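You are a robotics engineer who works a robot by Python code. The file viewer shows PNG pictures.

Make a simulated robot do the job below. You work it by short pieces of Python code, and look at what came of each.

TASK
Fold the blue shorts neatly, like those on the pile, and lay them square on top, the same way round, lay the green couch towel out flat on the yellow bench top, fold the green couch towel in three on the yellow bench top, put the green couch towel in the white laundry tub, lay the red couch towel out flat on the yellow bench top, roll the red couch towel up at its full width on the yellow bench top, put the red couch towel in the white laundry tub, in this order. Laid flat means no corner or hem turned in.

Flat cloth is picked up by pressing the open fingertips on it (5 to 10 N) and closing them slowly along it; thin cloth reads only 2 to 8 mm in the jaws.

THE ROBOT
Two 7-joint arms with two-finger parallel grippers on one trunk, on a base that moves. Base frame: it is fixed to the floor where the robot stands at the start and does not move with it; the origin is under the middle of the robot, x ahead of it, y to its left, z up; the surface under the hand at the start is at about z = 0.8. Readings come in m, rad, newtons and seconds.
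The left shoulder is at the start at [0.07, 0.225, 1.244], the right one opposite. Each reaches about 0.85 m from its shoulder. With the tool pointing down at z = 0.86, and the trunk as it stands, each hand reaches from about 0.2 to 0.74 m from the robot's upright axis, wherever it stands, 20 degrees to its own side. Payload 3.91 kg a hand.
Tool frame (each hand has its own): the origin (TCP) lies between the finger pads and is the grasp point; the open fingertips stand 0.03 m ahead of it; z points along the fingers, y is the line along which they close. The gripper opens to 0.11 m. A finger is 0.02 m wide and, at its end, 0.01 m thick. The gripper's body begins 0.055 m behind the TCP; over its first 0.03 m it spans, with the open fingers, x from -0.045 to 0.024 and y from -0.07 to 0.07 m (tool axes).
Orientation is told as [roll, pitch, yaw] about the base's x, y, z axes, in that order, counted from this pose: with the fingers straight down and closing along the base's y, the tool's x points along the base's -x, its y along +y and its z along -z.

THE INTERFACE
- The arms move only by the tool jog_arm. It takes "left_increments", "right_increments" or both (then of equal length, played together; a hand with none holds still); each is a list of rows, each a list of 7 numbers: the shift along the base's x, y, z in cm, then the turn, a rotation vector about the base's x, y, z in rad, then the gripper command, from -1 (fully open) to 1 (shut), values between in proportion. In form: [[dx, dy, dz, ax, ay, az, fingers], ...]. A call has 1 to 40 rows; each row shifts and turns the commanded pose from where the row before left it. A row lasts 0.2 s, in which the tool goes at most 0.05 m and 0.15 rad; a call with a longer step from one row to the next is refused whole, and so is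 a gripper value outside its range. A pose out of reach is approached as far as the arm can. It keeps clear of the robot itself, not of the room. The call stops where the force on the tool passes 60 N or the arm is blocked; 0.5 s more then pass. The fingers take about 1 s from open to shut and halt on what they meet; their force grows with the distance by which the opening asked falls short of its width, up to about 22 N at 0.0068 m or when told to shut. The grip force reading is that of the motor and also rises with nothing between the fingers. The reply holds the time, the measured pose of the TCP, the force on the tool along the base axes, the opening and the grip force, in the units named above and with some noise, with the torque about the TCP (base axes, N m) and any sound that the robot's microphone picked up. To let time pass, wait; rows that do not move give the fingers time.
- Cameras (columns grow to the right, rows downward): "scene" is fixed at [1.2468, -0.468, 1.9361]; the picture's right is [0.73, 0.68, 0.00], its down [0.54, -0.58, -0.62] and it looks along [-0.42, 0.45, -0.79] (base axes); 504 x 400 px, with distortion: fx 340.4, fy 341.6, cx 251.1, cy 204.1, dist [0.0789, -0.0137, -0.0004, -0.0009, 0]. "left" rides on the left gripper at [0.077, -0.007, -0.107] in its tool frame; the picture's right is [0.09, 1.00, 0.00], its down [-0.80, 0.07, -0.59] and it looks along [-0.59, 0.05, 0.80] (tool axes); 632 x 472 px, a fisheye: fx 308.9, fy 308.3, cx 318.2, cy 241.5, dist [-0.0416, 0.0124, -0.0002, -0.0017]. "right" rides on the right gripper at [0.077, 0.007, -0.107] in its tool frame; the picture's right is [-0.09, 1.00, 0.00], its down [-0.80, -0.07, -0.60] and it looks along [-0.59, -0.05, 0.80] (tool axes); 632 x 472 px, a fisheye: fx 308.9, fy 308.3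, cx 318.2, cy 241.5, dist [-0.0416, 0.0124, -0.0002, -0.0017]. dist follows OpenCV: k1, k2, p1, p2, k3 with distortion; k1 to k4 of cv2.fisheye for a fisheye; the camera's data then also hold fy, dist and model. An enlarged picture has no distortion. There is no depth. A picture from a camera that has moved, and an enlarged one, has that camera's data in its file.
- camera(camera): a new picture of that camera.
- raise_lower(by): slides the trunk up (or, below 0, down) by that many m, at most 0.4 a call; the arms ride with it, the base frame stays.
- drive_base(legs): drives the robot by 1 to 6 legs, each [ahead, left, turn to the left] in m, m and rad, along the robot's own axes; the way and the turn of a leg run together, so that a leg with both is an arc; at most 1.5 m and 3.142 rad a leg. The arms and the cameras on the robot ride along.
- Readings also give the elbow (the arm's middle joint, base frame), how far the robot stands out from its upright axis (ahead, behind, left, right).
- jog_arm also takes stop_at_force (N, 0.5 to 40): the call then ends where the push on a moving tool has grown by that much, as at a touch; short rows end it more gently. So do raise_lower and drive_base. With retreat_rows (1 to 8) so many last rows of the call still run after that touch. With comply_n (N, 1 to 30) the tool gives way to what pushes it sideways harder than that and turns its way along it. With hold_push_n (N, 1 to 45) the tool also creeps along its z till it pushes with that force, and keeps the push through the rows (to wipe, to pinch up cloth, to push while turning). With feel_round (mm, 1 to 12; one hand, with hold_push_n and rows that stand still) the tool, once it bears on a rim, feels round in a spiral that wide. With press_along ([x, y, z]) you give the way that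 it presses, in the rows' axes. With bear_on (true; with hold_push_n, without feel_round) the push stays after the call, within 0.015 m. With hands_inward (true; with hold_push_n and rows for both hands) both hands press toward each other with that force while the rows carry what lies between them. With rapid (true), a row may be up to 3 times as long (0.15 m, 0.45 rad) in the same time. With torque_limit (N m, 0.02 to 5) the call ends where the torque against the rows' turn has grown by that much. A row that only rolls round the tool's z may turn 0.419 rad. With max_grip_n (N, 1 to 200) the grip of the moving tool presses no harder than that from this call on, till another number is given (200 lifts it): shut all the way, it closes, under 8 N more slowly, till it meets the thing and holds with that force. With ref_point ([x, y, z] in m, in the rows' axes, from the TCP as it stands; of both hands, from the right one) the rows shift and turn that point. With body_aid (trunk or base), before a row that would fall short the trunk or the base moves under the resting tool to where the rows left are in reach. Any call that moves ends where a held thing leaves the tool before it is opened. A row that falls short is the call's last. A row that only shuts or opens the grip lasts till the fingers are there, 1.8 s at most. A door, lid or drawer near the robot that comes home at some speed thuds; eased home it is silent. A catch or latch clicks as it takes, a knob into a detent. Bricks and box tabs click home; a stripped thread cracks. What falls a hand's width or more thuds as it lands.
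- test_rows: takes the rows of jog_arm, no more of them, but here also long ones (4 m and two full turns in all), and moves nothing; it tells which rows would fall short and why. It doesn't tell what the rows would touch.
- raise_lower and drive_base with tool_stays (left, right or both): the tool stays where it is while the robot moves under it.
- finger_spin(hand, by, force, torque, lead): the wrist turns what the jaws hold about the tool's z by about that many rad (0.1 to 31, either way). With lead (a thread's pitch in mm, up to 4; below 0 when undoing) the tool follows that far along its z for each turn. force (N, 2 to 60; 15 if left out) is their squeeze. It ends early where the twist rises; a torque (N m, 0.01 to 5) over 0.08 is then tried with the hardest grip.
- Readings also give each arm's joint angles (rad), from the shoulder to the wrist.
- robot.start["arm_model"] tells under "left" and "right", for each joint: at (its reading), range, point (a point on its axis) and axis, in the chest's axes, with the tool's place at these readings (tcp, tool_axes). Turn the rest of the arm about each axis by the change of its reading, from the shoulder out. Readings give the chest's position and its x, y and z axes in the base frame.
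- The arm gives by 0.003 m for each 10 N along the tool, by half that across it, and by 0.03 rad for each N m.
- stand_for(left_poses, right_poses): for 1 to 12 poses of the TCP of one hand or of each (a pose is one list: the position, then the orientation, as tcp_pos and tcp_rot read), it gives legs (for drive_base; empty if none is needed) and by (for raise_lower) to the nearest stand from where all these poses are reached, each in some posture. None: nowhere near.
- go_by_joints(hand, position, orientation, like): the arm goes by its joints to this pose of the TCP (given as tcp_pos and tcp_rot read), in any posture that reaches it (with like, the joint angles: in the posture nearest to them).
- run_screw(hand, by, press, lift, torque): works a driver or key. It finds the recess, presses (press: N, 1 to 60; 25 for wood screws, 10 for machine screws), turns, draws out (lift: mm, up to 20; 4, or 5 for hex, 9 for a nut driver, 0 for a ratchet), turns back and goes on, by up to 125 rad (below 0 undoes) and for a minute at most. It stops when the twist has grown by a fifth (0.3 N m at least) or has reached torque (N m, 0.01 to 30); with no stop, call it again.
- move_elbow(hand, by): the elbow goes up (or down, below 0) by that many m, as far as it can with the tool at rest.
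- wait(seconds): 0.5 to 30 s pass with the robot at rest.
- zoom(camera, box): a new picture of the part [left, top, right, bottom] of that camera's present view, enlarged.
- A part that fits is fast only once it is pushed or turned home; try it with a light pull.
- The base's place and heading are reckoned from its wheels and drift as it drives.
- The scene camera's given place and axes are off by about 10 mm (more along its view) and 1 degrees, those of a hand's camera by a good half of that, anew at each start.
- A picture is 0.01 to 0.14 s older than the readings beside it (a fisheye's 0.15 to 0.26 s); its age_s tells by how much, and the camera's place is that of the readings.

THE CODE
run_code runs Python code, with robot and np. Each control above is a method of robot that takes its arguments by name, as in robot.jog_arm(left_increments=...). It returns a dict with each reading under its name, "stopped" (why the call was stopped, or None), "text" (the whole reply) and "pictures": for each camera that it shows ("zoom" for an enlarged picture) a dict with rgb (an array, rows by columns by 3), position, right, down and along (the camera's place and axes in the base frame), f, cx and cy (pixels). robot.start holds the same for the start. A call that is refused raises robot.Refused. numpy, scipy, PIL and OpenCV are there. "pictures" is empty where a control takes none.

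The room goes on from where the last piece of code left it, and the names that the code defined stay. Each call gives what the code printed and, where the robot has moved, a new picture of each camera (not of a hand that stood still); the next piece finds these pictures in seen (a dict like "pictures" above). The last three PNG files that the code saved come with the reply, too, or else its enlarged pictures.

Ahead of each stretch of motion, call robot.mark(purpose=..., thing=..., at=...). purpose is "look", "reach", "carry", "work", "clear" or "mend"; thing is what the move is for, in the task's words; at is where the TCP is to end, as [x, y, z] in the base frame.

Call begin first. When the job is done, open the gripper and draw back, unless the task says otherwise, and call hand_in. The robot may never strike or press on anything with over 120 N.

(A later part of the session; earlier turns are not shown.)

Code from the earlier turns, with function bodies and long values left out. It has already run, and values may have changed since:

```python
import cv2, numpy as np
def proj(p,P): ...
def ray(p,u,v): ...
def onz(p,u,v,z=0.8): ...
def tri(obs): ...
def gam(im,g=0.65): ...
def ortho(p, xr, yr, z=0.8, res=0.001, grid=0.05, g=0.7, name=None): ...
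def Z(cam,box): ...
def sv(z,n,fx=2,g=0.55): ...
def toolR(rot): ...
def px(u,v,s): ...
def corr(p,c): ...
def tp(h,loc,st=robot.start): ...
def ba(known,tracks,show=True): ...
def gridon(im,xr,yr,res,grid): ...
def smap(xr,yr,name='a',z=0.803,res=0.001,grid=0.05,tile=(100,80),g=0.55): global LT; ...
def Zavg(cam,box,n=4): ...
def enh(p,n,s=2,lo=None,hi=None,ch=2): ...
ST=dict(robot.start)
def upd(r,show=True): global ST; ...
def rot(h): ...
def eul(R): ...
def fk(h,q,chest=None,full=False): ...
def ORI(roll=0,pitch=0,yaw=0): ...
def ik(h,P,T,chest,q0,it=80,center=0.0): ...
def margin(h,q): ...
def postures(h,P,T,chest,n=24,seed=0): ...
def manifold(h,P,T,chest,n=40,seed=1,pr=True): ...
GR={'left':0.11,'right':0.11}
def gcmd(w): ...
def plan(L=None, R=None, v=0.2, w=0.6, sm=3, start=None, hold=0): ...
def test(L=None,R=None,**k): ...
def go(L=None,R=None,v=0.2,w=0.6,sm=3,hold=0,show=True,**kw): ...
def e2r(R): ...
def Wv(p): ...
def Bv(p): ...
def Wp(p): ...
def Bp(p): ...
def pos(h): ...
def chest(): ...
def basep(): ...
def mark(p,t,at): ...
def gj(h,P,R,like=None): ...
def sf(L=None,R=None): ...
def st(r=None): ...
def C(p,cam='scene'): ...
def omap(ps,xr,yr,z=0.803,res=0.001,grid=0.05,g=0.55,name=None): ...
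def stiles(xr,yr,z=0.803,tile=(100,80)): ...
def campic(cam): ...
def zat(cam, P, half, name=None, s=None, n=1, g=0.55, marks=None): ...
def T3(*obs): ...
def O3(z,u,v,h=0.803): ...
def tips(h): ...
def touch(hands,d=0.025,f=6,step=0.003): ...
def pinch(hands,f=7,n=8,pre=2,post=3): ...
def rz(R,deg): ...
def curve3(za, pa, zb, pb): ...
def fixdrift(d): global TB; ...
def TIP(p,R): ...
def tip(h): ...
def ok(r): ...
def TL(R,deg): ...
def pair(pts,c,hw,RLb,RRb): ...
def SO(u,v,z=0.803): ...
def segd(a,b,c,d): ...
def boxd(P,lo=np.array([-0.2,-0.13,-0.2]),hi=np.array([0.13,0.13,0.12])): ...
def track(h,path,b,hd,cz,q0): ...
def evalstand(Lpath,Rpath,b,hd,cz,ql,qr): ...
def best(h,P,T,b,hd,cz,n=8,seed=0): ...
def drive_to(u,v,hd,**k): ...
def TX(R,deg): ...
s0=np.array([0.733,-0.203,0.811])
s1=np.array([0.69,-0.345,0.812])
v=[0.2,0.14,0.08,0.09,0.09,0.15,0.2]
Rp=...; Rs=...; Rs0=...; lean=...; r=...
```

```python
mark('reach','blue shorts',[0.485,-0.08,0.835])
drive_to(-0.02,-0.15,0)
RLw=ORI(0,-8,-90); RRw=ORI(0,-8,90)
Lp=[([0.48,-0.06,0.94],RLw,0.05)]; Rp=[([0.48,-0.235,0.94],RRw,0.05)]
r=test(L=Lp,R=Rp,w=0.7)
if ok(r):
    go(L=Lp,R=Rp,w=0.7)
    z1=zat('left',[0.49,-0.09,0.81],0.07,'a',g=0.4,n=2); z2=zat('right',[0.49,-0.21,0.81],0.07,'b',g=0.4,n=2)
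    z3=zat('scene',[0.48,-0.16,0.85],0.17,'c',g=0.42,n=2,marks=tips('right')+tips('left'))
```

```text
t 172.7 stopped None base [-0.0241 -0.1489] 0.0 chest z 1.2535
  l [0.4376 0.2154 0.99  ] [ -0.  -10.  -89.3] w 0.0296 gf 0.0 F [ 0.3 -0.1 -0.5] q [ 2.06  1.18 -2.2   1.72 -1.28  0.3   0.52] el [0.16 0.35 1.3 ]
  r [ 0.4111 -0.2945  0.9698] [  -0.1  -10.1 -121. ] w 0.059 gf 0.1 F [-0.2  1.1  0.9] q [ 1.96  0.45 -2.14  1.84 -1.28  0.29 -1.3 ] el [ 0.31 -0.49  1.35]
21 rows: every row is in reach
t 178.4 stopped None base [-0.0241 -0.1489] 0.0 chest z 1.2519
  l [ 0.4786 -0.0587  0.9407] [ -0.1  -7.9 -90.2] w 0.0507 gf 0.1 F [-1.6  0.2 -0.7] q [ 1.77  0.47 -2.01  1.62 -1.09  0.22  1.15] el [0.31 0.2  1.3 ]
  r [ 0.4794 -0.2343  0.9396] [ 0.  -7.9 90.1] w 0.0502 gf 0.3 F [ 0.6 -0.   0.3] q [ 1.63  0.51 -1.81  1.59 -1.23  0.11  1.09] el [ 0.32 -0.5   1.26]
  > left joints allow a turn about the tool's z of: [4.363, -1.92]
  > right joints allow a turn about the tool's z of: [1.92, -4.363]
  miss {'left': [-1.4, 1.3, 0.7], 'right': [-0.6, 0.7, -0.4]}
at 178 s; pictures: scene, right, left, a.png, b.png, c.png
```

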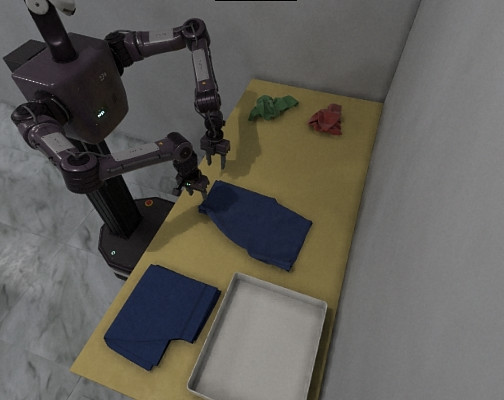

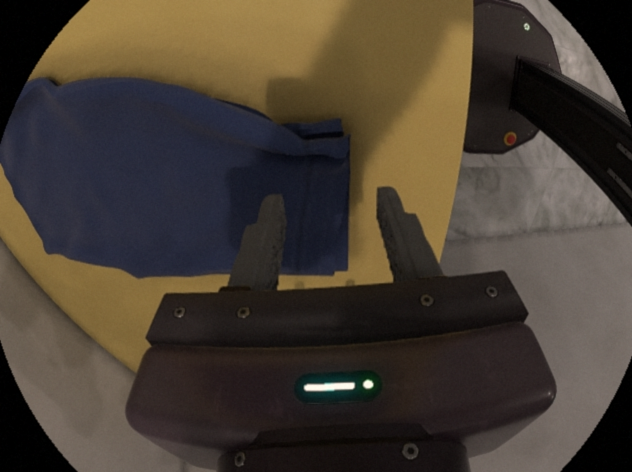

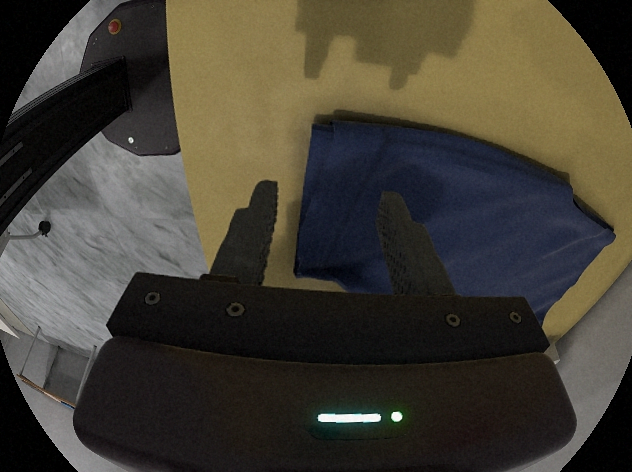

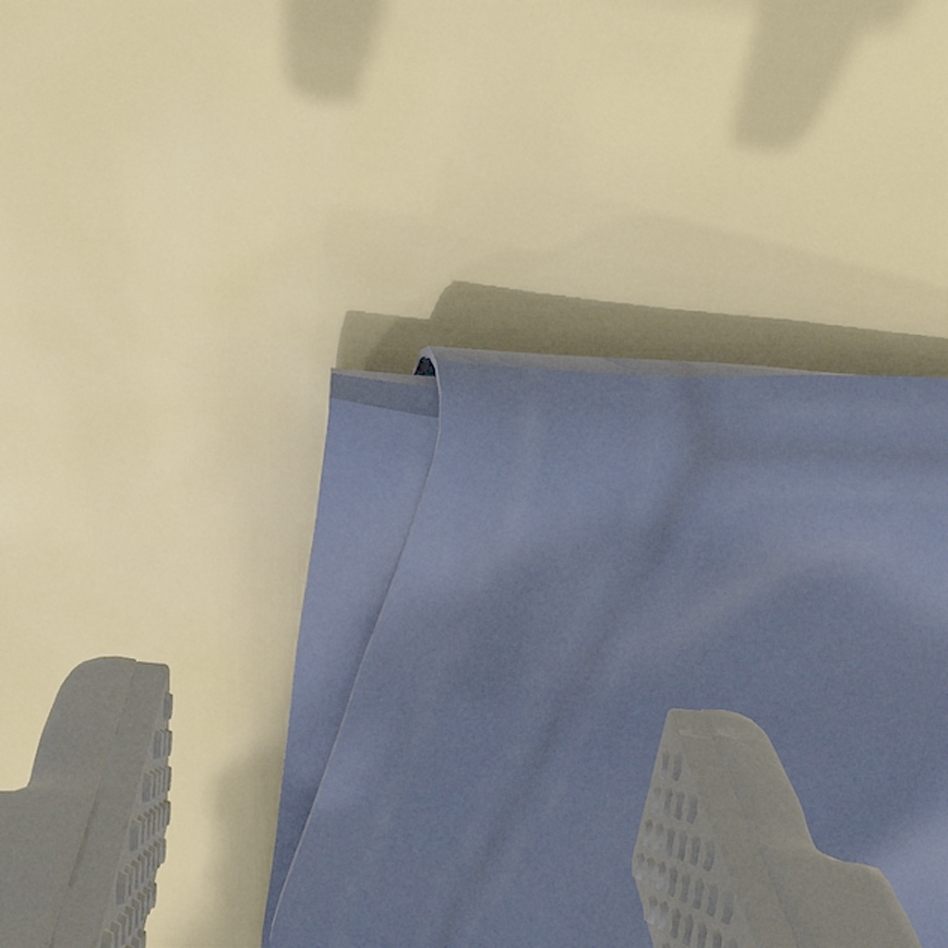

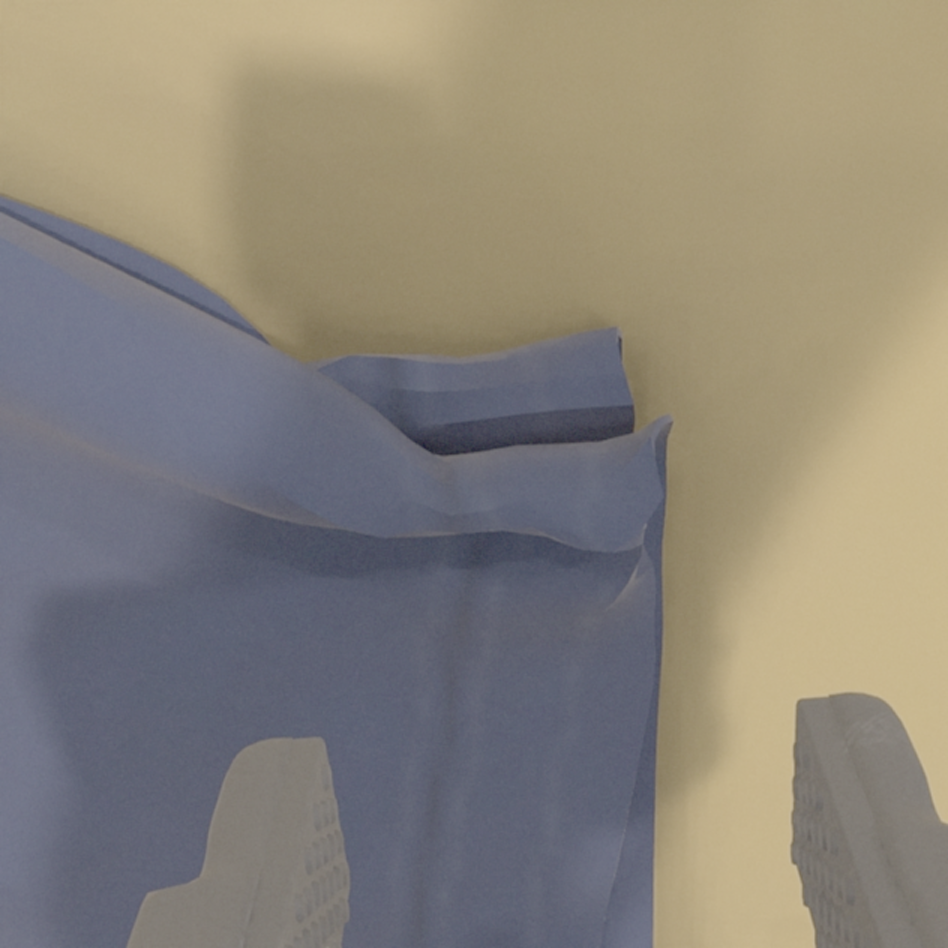

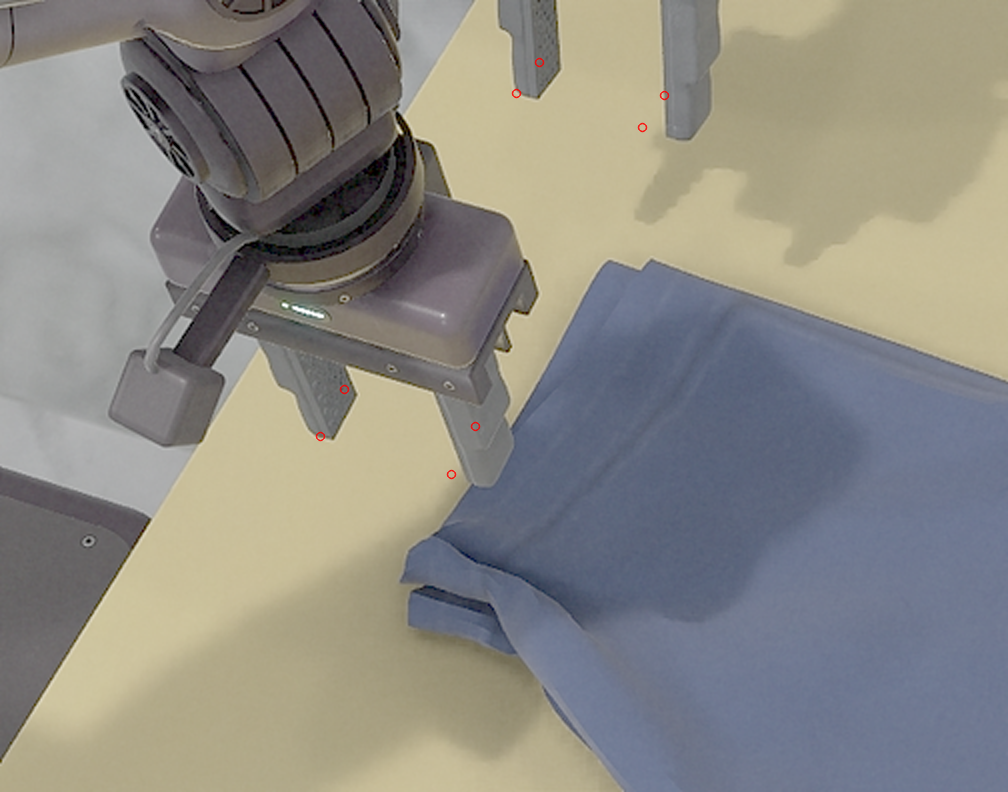

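```python
def driftfrom(z,pairs,apply=True):
    tp_=tips('right')+tips('left'); ds=[]
    for pred,act in pairs:
        i=np.argmin([np.linalg.norm((proj(z,t)+.5)*z['s']-.5-pred) for t in tp_]); ds.append(O3(z,*act,tp_[i][2])-tp_[i])
    print(np.array(ds)); d=np.mean(ds,0)
    if apply: fixdrift(d)
    return d
d=driftfrom(z3,[((517,93),(539,98)),((539,62),(560,66)),((320,436),(333,439)),((344,390),(356,394))])
for z in(z1,z2): z['position']=z['position']+d
T3((z1,331,369),(z3,609,261)); T3((z1,430,349),(z3,651,259)); T3((z2,668,418),(z3,401,581)); T3((z2,617,328),(z3,410,627))
print(O3(z1,300,620,0.812),O3(z1,390,600,0.815),O3(z2,660,620,0.815),O3(z2,640,552,0.825),O3(z2,450,535,0.825))
```

```text
[[ 0.009   0.0006  0.    ]
 [ 0.0082  0.0005  0.    ]
 [ 0.005   0.0003 -0.    ]
 [ 0.0051 -0.0006  0.    ]]
[ 0.4745 -0.0611  0.8138] miss mm [0.6 0.6]
[ 0.4897 -0.0559  0.8151] miss mm [1.1 1.1]
[ 0.4655 -0.2284  0.8139] miss mm [0.3 0.3]
[ 0.4721 -0.2381  0.801 ] miss mm [0.5 0.5]
[ 0.4716 -0.1068  0.812 ] [ 0.4869 -0.0996  0.815 ] [ 0.4677 -0.193   0.815 ] [ 0.4714 -0.2118  0.825 ] [ 0.5009 -0.2178  0.825 ]
at 178 s; pictures: none, as the robot has not moved
```

```python
RLw=TL(ORI(0,-10,-90),10); RRw=TL(ORI(0,-10,90),10)
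tl=np.array([0.494,-0.081,0.8135]); tr=np.array([0.486,-0.203,0.8135])
go(L=[(TIP(tl+[-0.003,0,0.03],RLw),RLw,0.052),(TIP(tl,RLw),)],R=[(TIP(tr+[-0.003,0,0.03],RRw),RRw,0.046),(TIP(tr,RRw),)],v=[0.12,0.06],show=False)
pinch(['left','right'],f=8,pre=4)
z1=zat('left',tip('left'),0.06,'a',g=0.4,n=1); z2=zat('right',tip('right'),0.06,'b',g=0.4,n=1)
z3=zat('scene',[0.48,-0.16,0.83],0.13,'c',g=0.42,n=1)
```

```text
t 183.8 stopped stopped in row 8 (left hand): the held thing left the tool; the commanded pose is now the measured one base [-0.0171 -0.1487] 0.0 chest z 1.2547
  l [ 0.4911 -0.0785  0.8349] [ 10.4  -9.7 -91.8] w 0.0242 gf 0.4 F [0.2 1.1 2.1] q [ 1.55  0.43 -2.09  1.57 -0.81 -0.11  1.1 ] el [0.33 0.19 1.24]
  r [ 0.4815 -0.2058  0.835 ] [-9.3 -9.8 91.7] w 0.0213 gf 1.5 F [1.1 1.4 3.6] q [ 1.41  0.47 -1.89  1.57 -0.94 -0.2   1.04] el [ 0.32 -0.49  1.21]
  > left_mean force: [-1.95, 0.65, 4.71]
  > right_mean force: [-0.68, -1.09, 3.32]
  > left joints allow a turn about the tool's z of: [4.363, -2.269]
  > right joints allow a turn about the tool's z of: [2.269, -4.363]
  > stopped in row 8 (left hand): the held thing left the tool; the commanded pose is now the measured one
at 184 s; pictures: scene, right, left, a.png, b.png, c.png
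```

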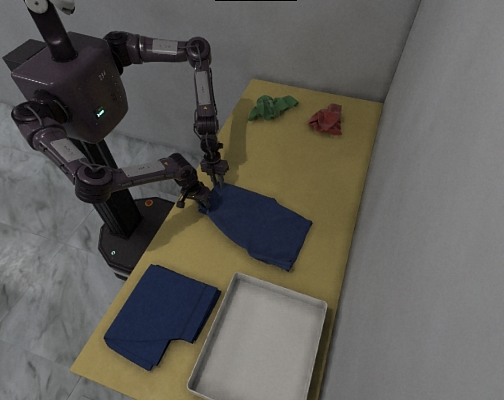

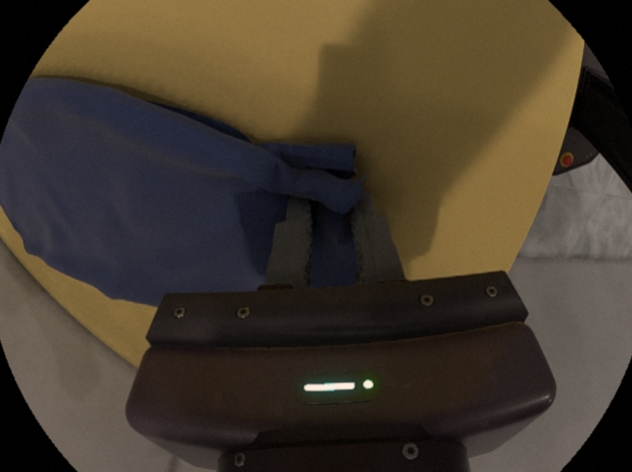

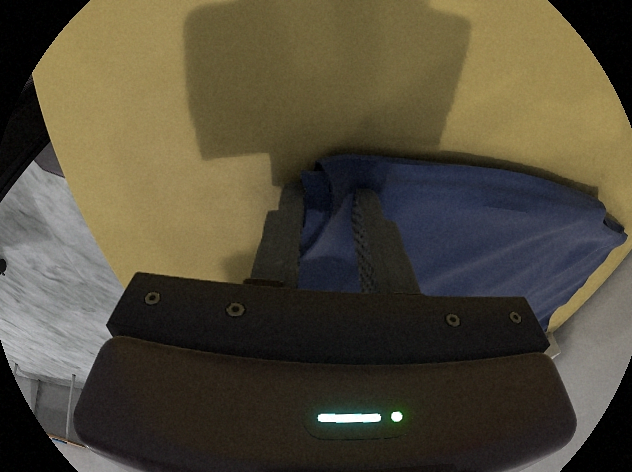

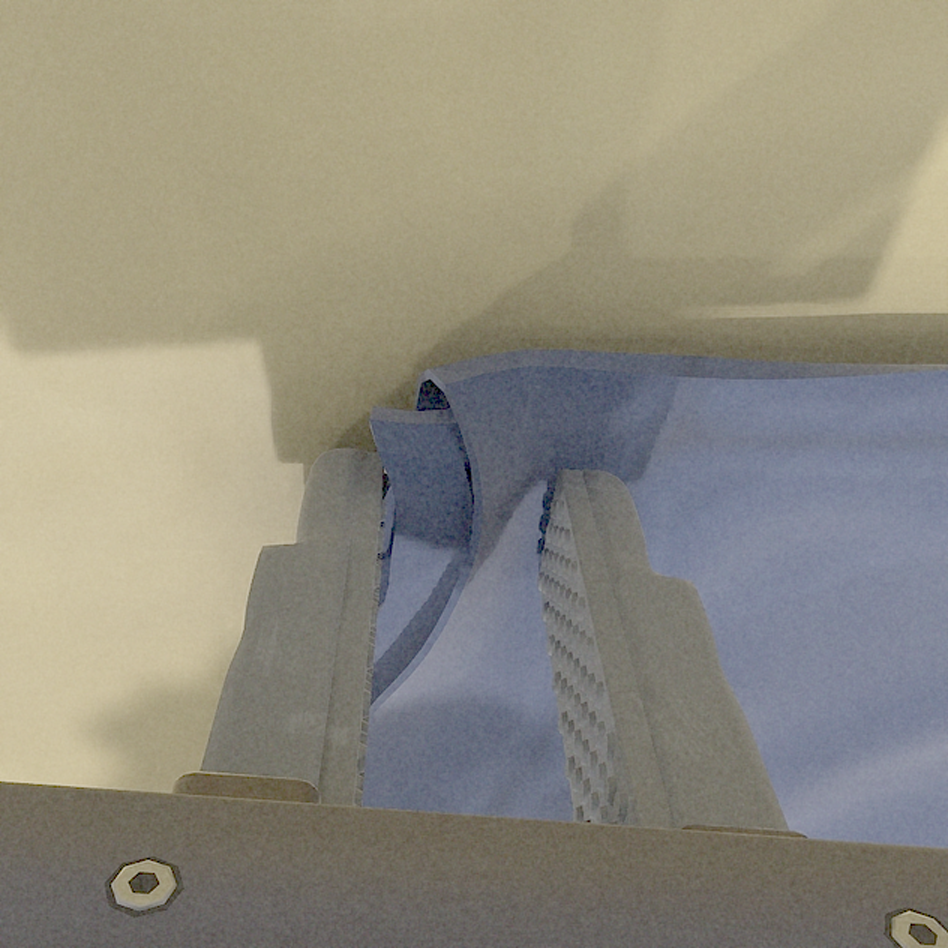

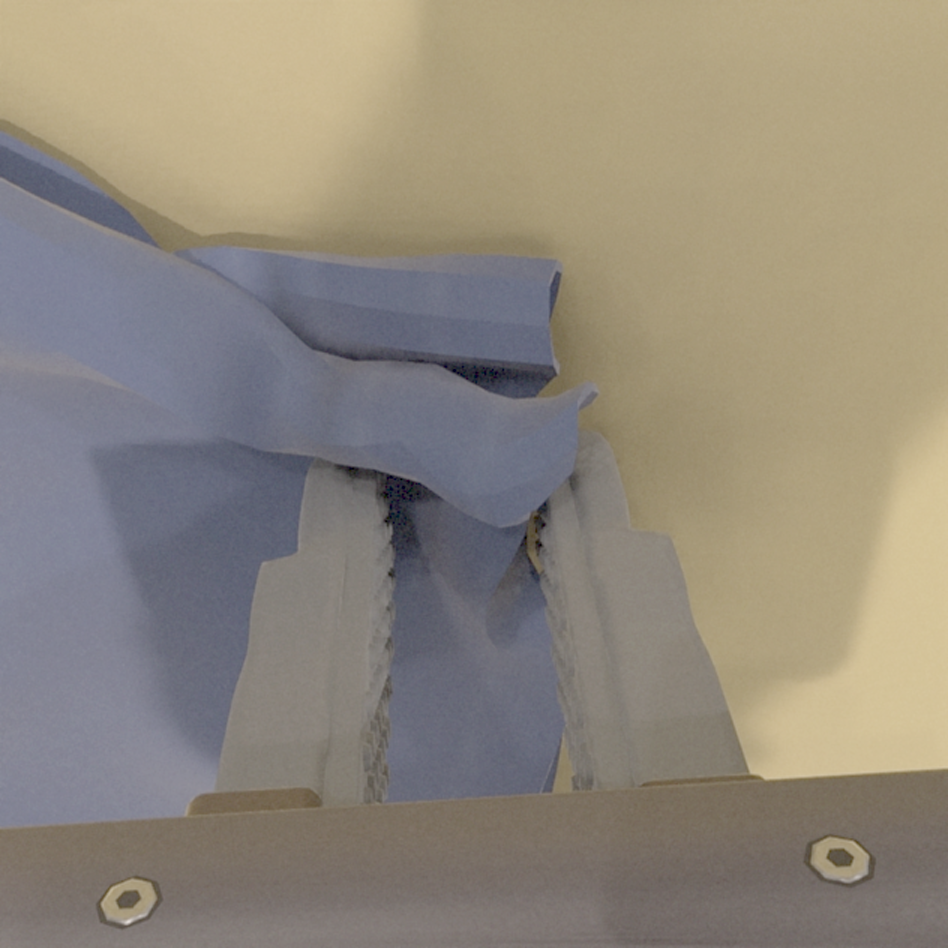

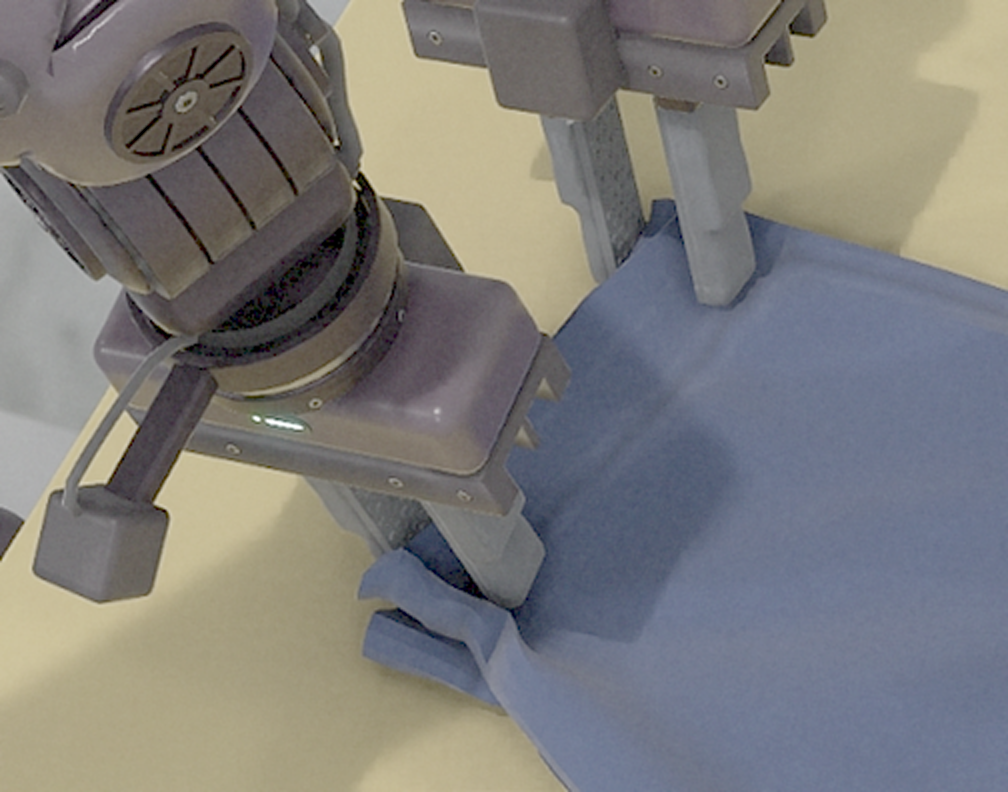

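```python
GR['left']=ST['left_grip_width']; GR['right']=ST['right_grip_width']
pinch(['left','right'],f=6,pre=0,n=4,post=3)
z1=zat('left',tip('left'),0.06,'a',g=0.4,n=1); z2=zat('right',tip('right'),0.06,'b',g=0.4,n=1)
```

```text
t 186.8 stopped None base [-0.0173 -0.1487] 0.0 chest z 1.2548
  l [ 0.4916 -0.0799  0.8365] [ 10.9  -9.8 -92.1] w 0.0081 gf 12.6 F [ 0.3 -1.1  6.5] q [ 1.55  0.43 -2.09  1.57 -0.81 -0.12  1.1 ] el [0.33 0.19 1.24]
  r [ 0.4814 -0.2051  0.8375] [ -9.6 -10.2  91.8] w 0.007 gf 11.6 F [0.8 0.2 6.6] q [ 1.42  0.47 -1.89  1.57 -0.94 -0.2   1.04] el [ 0.32 -0.49  1.21]
  > left_mean force: [0.1, -0.34, 6.85]
  > right_mean force: [0.14, 0.58, 7.2]
  > left joints allow a turn about the tool's z of: [4.363, -2.269]
  > right joints allow a turn about the tool's z of: [2.269, -4.363]
at 187 s; pictures: scene, right, left, a.png, b.png
```

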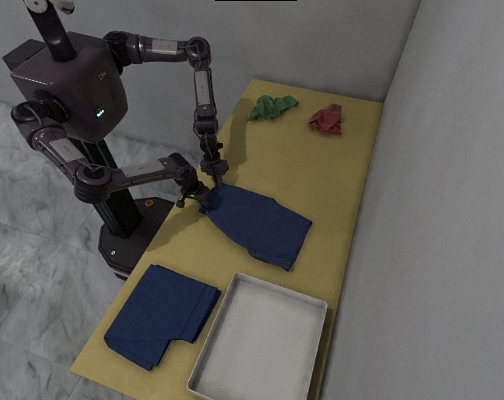

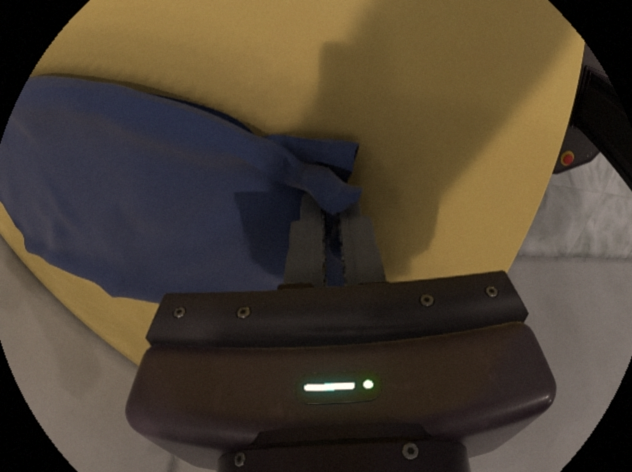

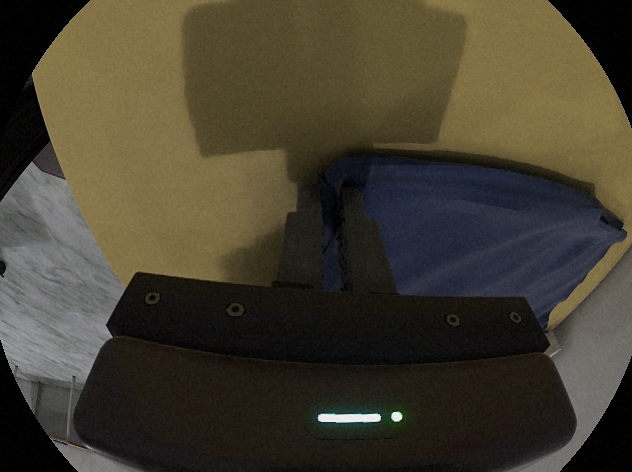

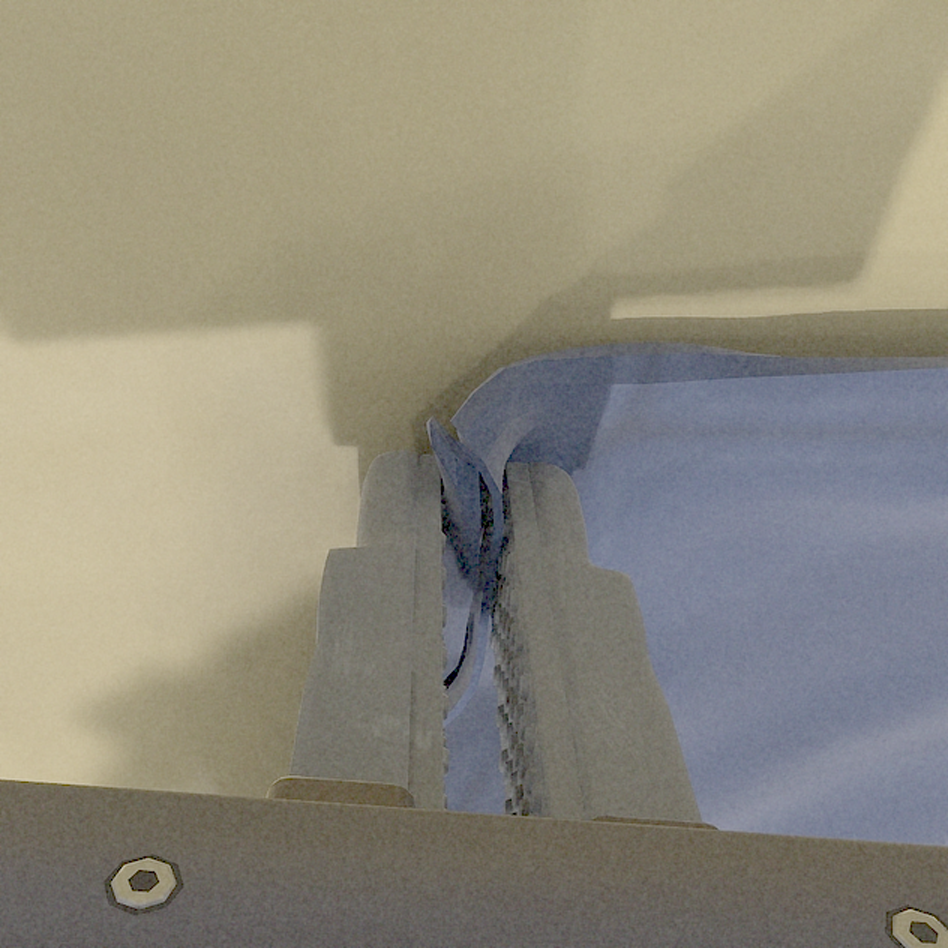

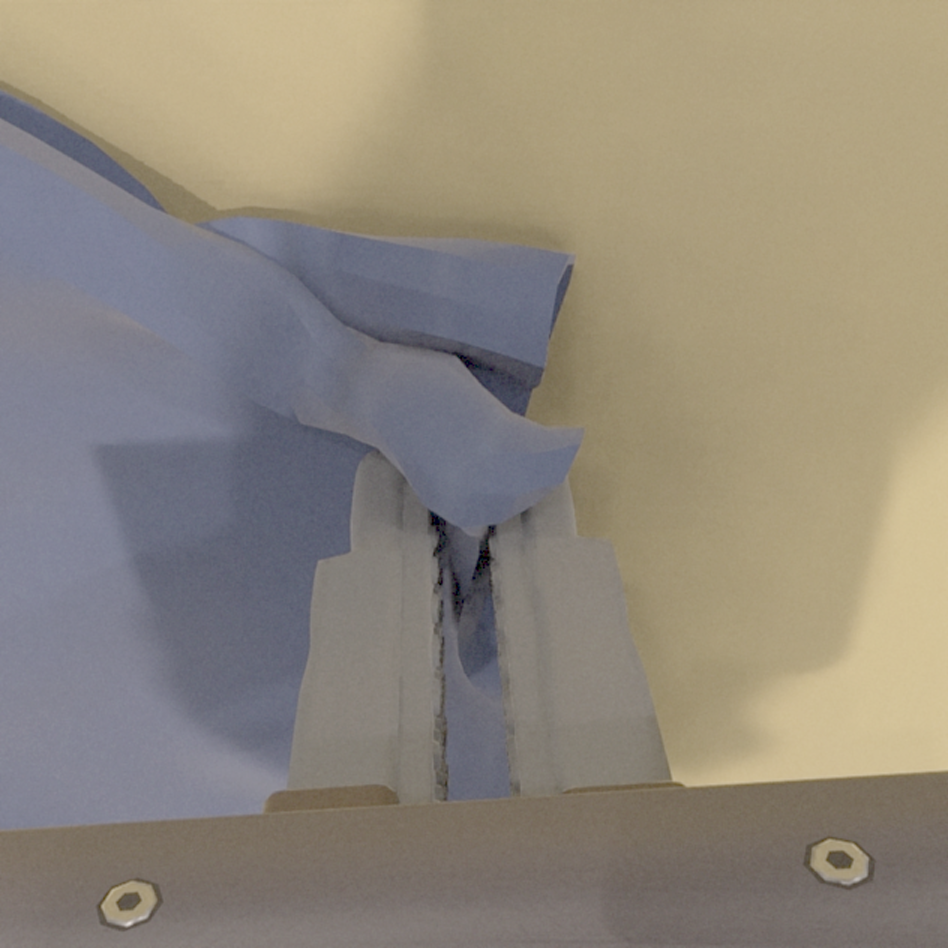

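```python
def both(pts,dl,dr,RLs,RRs):
    Lp=[(TIP(np.array(p)+dl,a),a) for p,a in zip(pts,RLs)]; Rp=[(TIP(np.array(p)+dr,a),a) for p,a in zip(pts,RRs)]
    return Lp,Rp
mid=(tip('left')+tip('right'))/2; dl=tip('left')-mid; dl[2]=0; dr=-dl; print(mid,dl)
dl=np.array([0.003,dl[1],0]); dr=-dl
RL0=ORI(0,-10,-90); RR0=ORI(0,-10,90)
pts=[[0.47,mid[1],0.835],[0.36,mid[1],0.875],[0.325,mid[1],0.93]]
Lp,Rp=both(pts,dl,dr,[TL(RL0,t) for t in(12,18,18)],[TL(RR0,t) for t in(12,18,18)])
r=test(L=Lp,R=Rp,v=0.1)
if ok(r):
    mark('work','blue shorts',[0.57,-0.08,0.86]); go(L=Lp,R=Rp,v=[0.07,0.11,0.1])
    z3=zat('scene',[0.50,-0.18,0.85],0.27,'c',g=0.42,n=1); z2=zat('right',tip('right')+[0.02,0,-0.03],0.09,'b',g=0.4,n=1)
```

```text
[ 0.4917 -0.1424  0.8079] [0.0054 0.0573 0.    ]
14 rows: every row is in reach
t 190.1 stopped None base [-0.0173 -0.1487] 0.0 chest z 1.2556
  l [ 0.3183 -0.0783  0.9551] [ 17.7  -9.2 -92.6] w 0.006 gf 8.4 F [ 0.5 -1.1 -1.4] q [ 1.78  0.58 -1.98  2.4  -1.12 -0.42  1.71] el [0.3  0.23 1.3 ]
  r [ 0.3129 -0.2061  0.955 ] [-17.8  -9.   93. ] w 0.0047 gf 21.9 F [-0.8  0.8 -0.2] q [ 1.66  0.56 -1.86  2.39 -1.25 -0.46  1.75] el [ 0.32 -0.52  1.27]
  > left joints allow a turn about the tool's z of: [4.887, -1.396]
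  > right joints allow a turn about the tool's z of: [1.222, -4.887]
  miss {'left': [-0.6, 1.6, -3.0], 'right': [-0.0, -1.2, -3.1]}
at 190 s; pictures: scene, right, left, c.png, b.png
```

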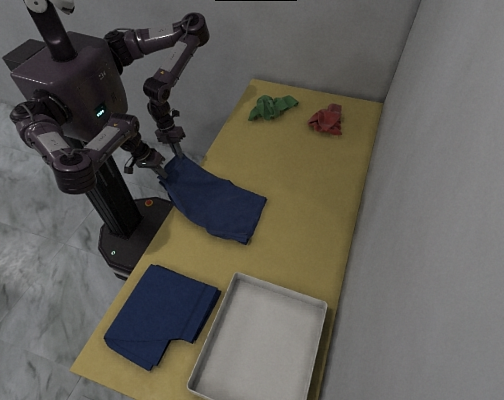

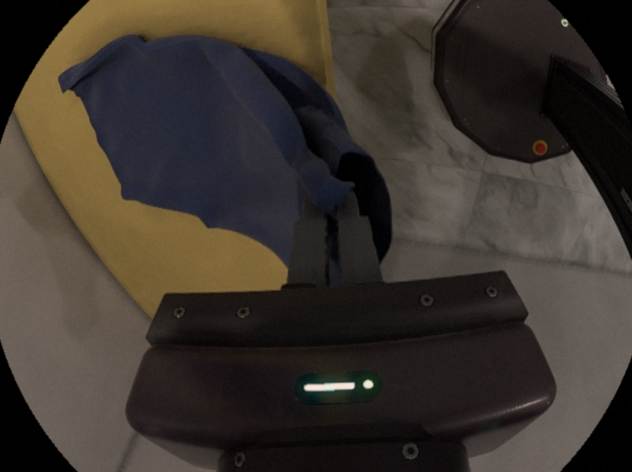

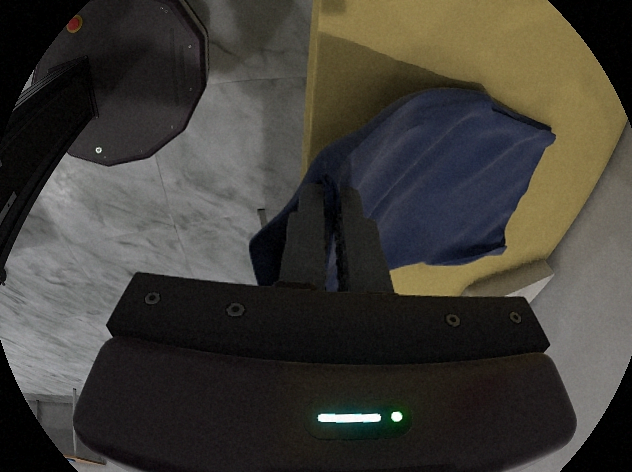

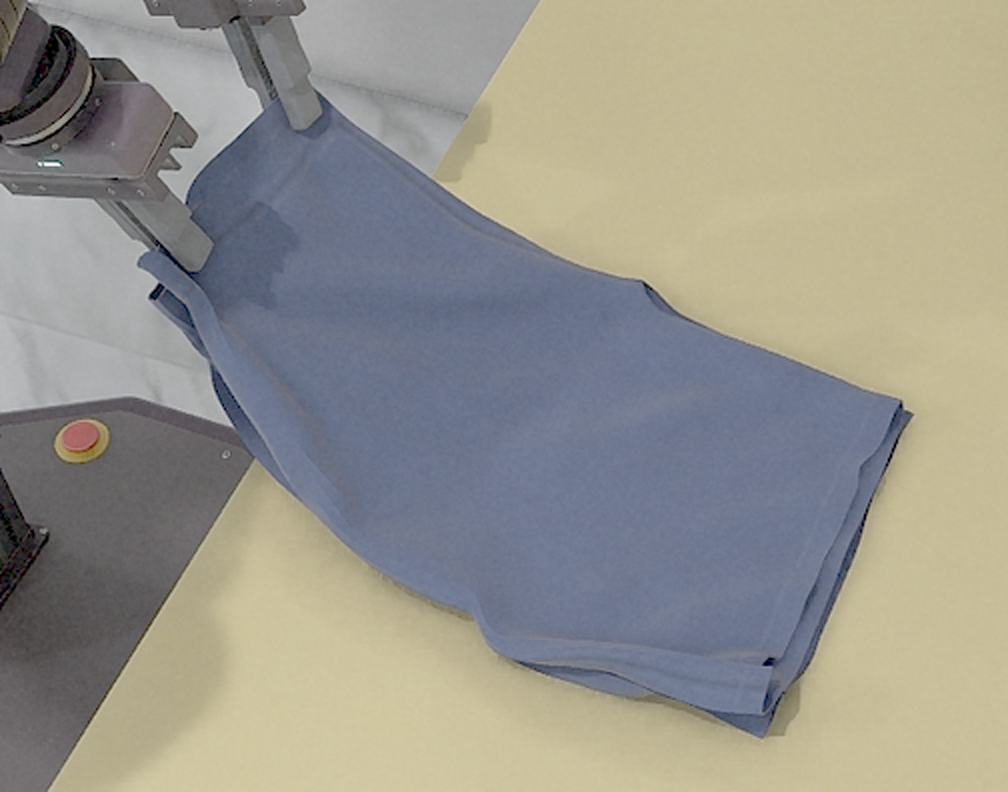

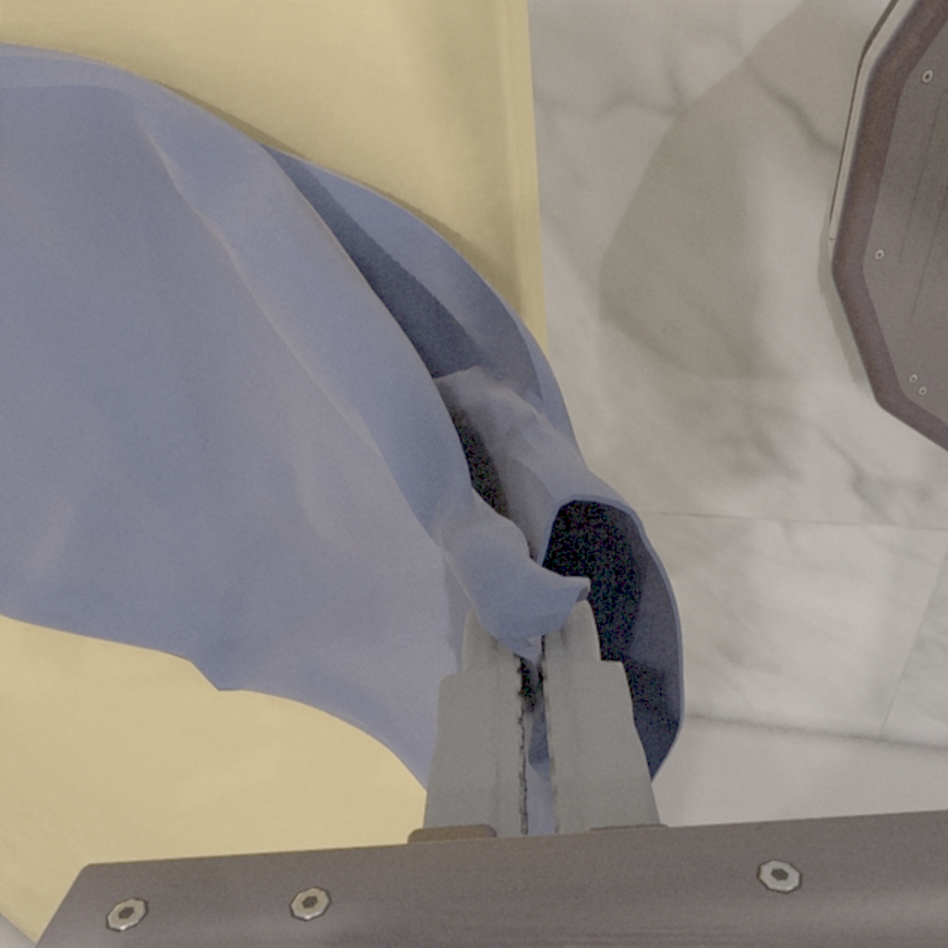

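```python
print(O3(z3,905,402,0.808),O3(z3,765,735,0.805),O3(z3,640,282,0.81))
upd(robot.raise_lower(by=0.125))
z3=zat('scene',[0.45,-0.18,0.90],0.25,'c',g=0.42,n=1)
omap([z3],(0.30,0.70),(-0.42,0.0),z=0.808,res=0.0005,name='a',g=0.45);
```

```text
[ 0.715  -0.0741  0.808 ] [ 0.7159 -0.3179  0.805 ] [ 0.5277 -0.0405  0.81  ]
t 192.6 stopped None base [-0.0173 -0.1487] 0.0 chest z 1.3802
  l [ 0.3188 -0.0779  1.0792] [ 17.7  -9.3 -92.6] w 0.006 gf 8.7 F [-0.2 -0.8 -2.3] q [ 1.78  0.59 -1.98  2.4  -1.13 -0.43  1.7 ] el [0.3  0.23 1.42]
  r [ 0.3139 -0.2062  1.0786] [-17.8  -9.1  93. ] w 0.0047 gf 22.4 F [ 0.5 -0.  -0.6] q [ 1.65  0.56 -1.86  2.39 -1.25 -0.46  1.74] el [ 0.32 -0.52  1.4 ]
at 193 s; pictures: scene, right, left, c.png, a.png
```

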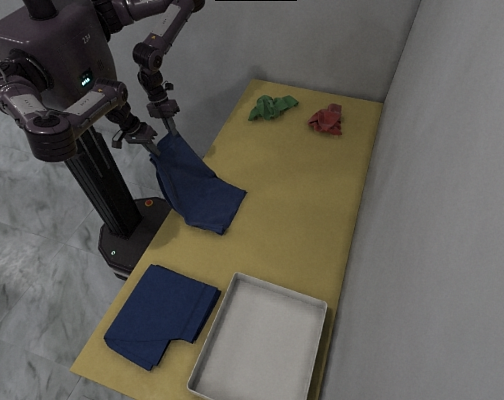

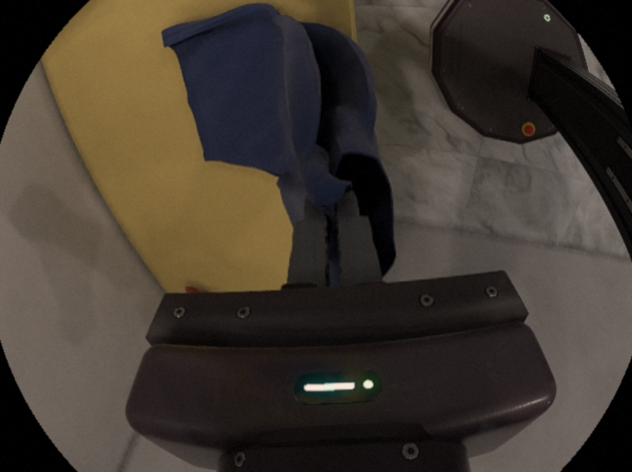

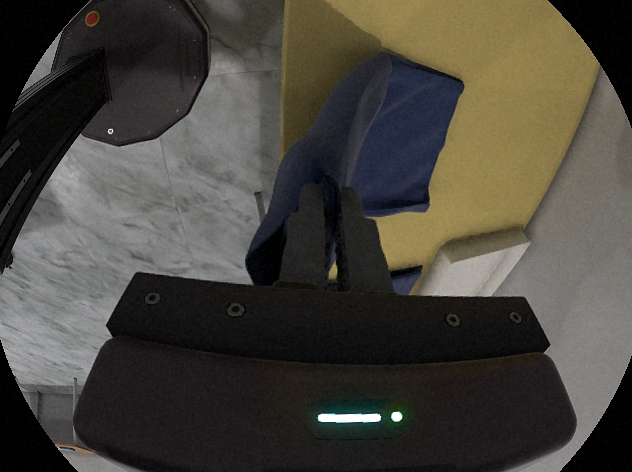

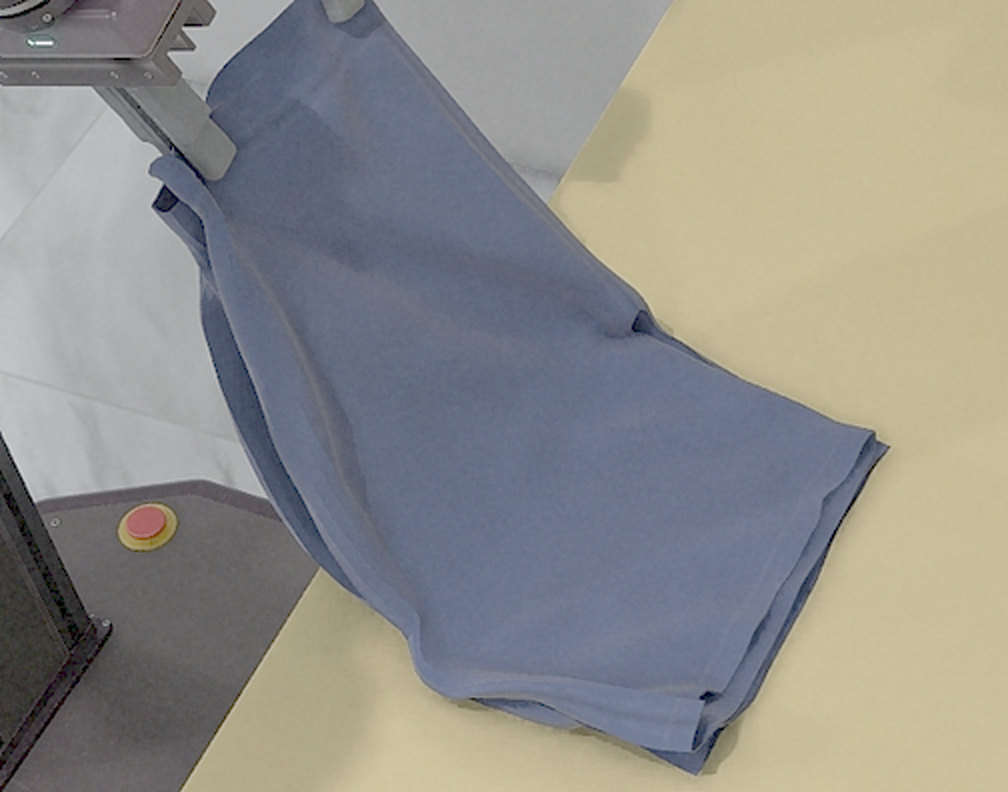

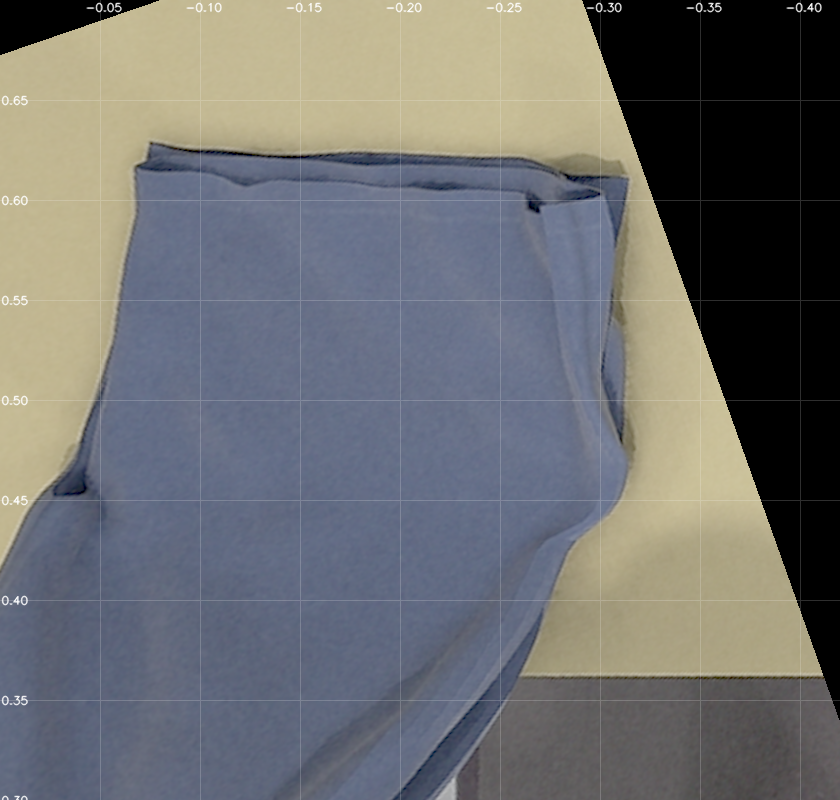

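```python
b,hd=basep(); drive_to(b[0]-0.105,b[1]+0.012,0)
z3=zat('scene',[0.38,-0.18,0.90],0.25,'c',g=0.42,n=1,marks=tips('left')+tips('right'))
omap([z3],(0.25,0.60),(-0.42,0.05),z=0.808,res=0.0005,name='a',g=0.45);
```

```text
t 195.0 stopped None base [-0.128  -0.1364] 0.3 chest z 1.3803
  l [ 0.2105 -0.0659  1.0804] [ 17.8  -9.4 -92.9] w 0.006 gf 8.5 F [ 0.8 -0.1 -2.4] q [ 1.78  0.6  -1.98  2.4  -1.12 -0.43  1.7 ] el [0.2  0.24 1.42]
  r [ 0.2052 -0.1941  1.0803] [-18.2  -9.2  92.9] w 0.0044 gf 22.4 F [-0.4  0.4  0.2] q [ 1.66  0.56 -1.86  2.39 -1.25 -0.47  1.75] el [ 0.21 -0.51  1.4 ]
at 195 s; pictures: scene, right, left, c.png, a.png
```

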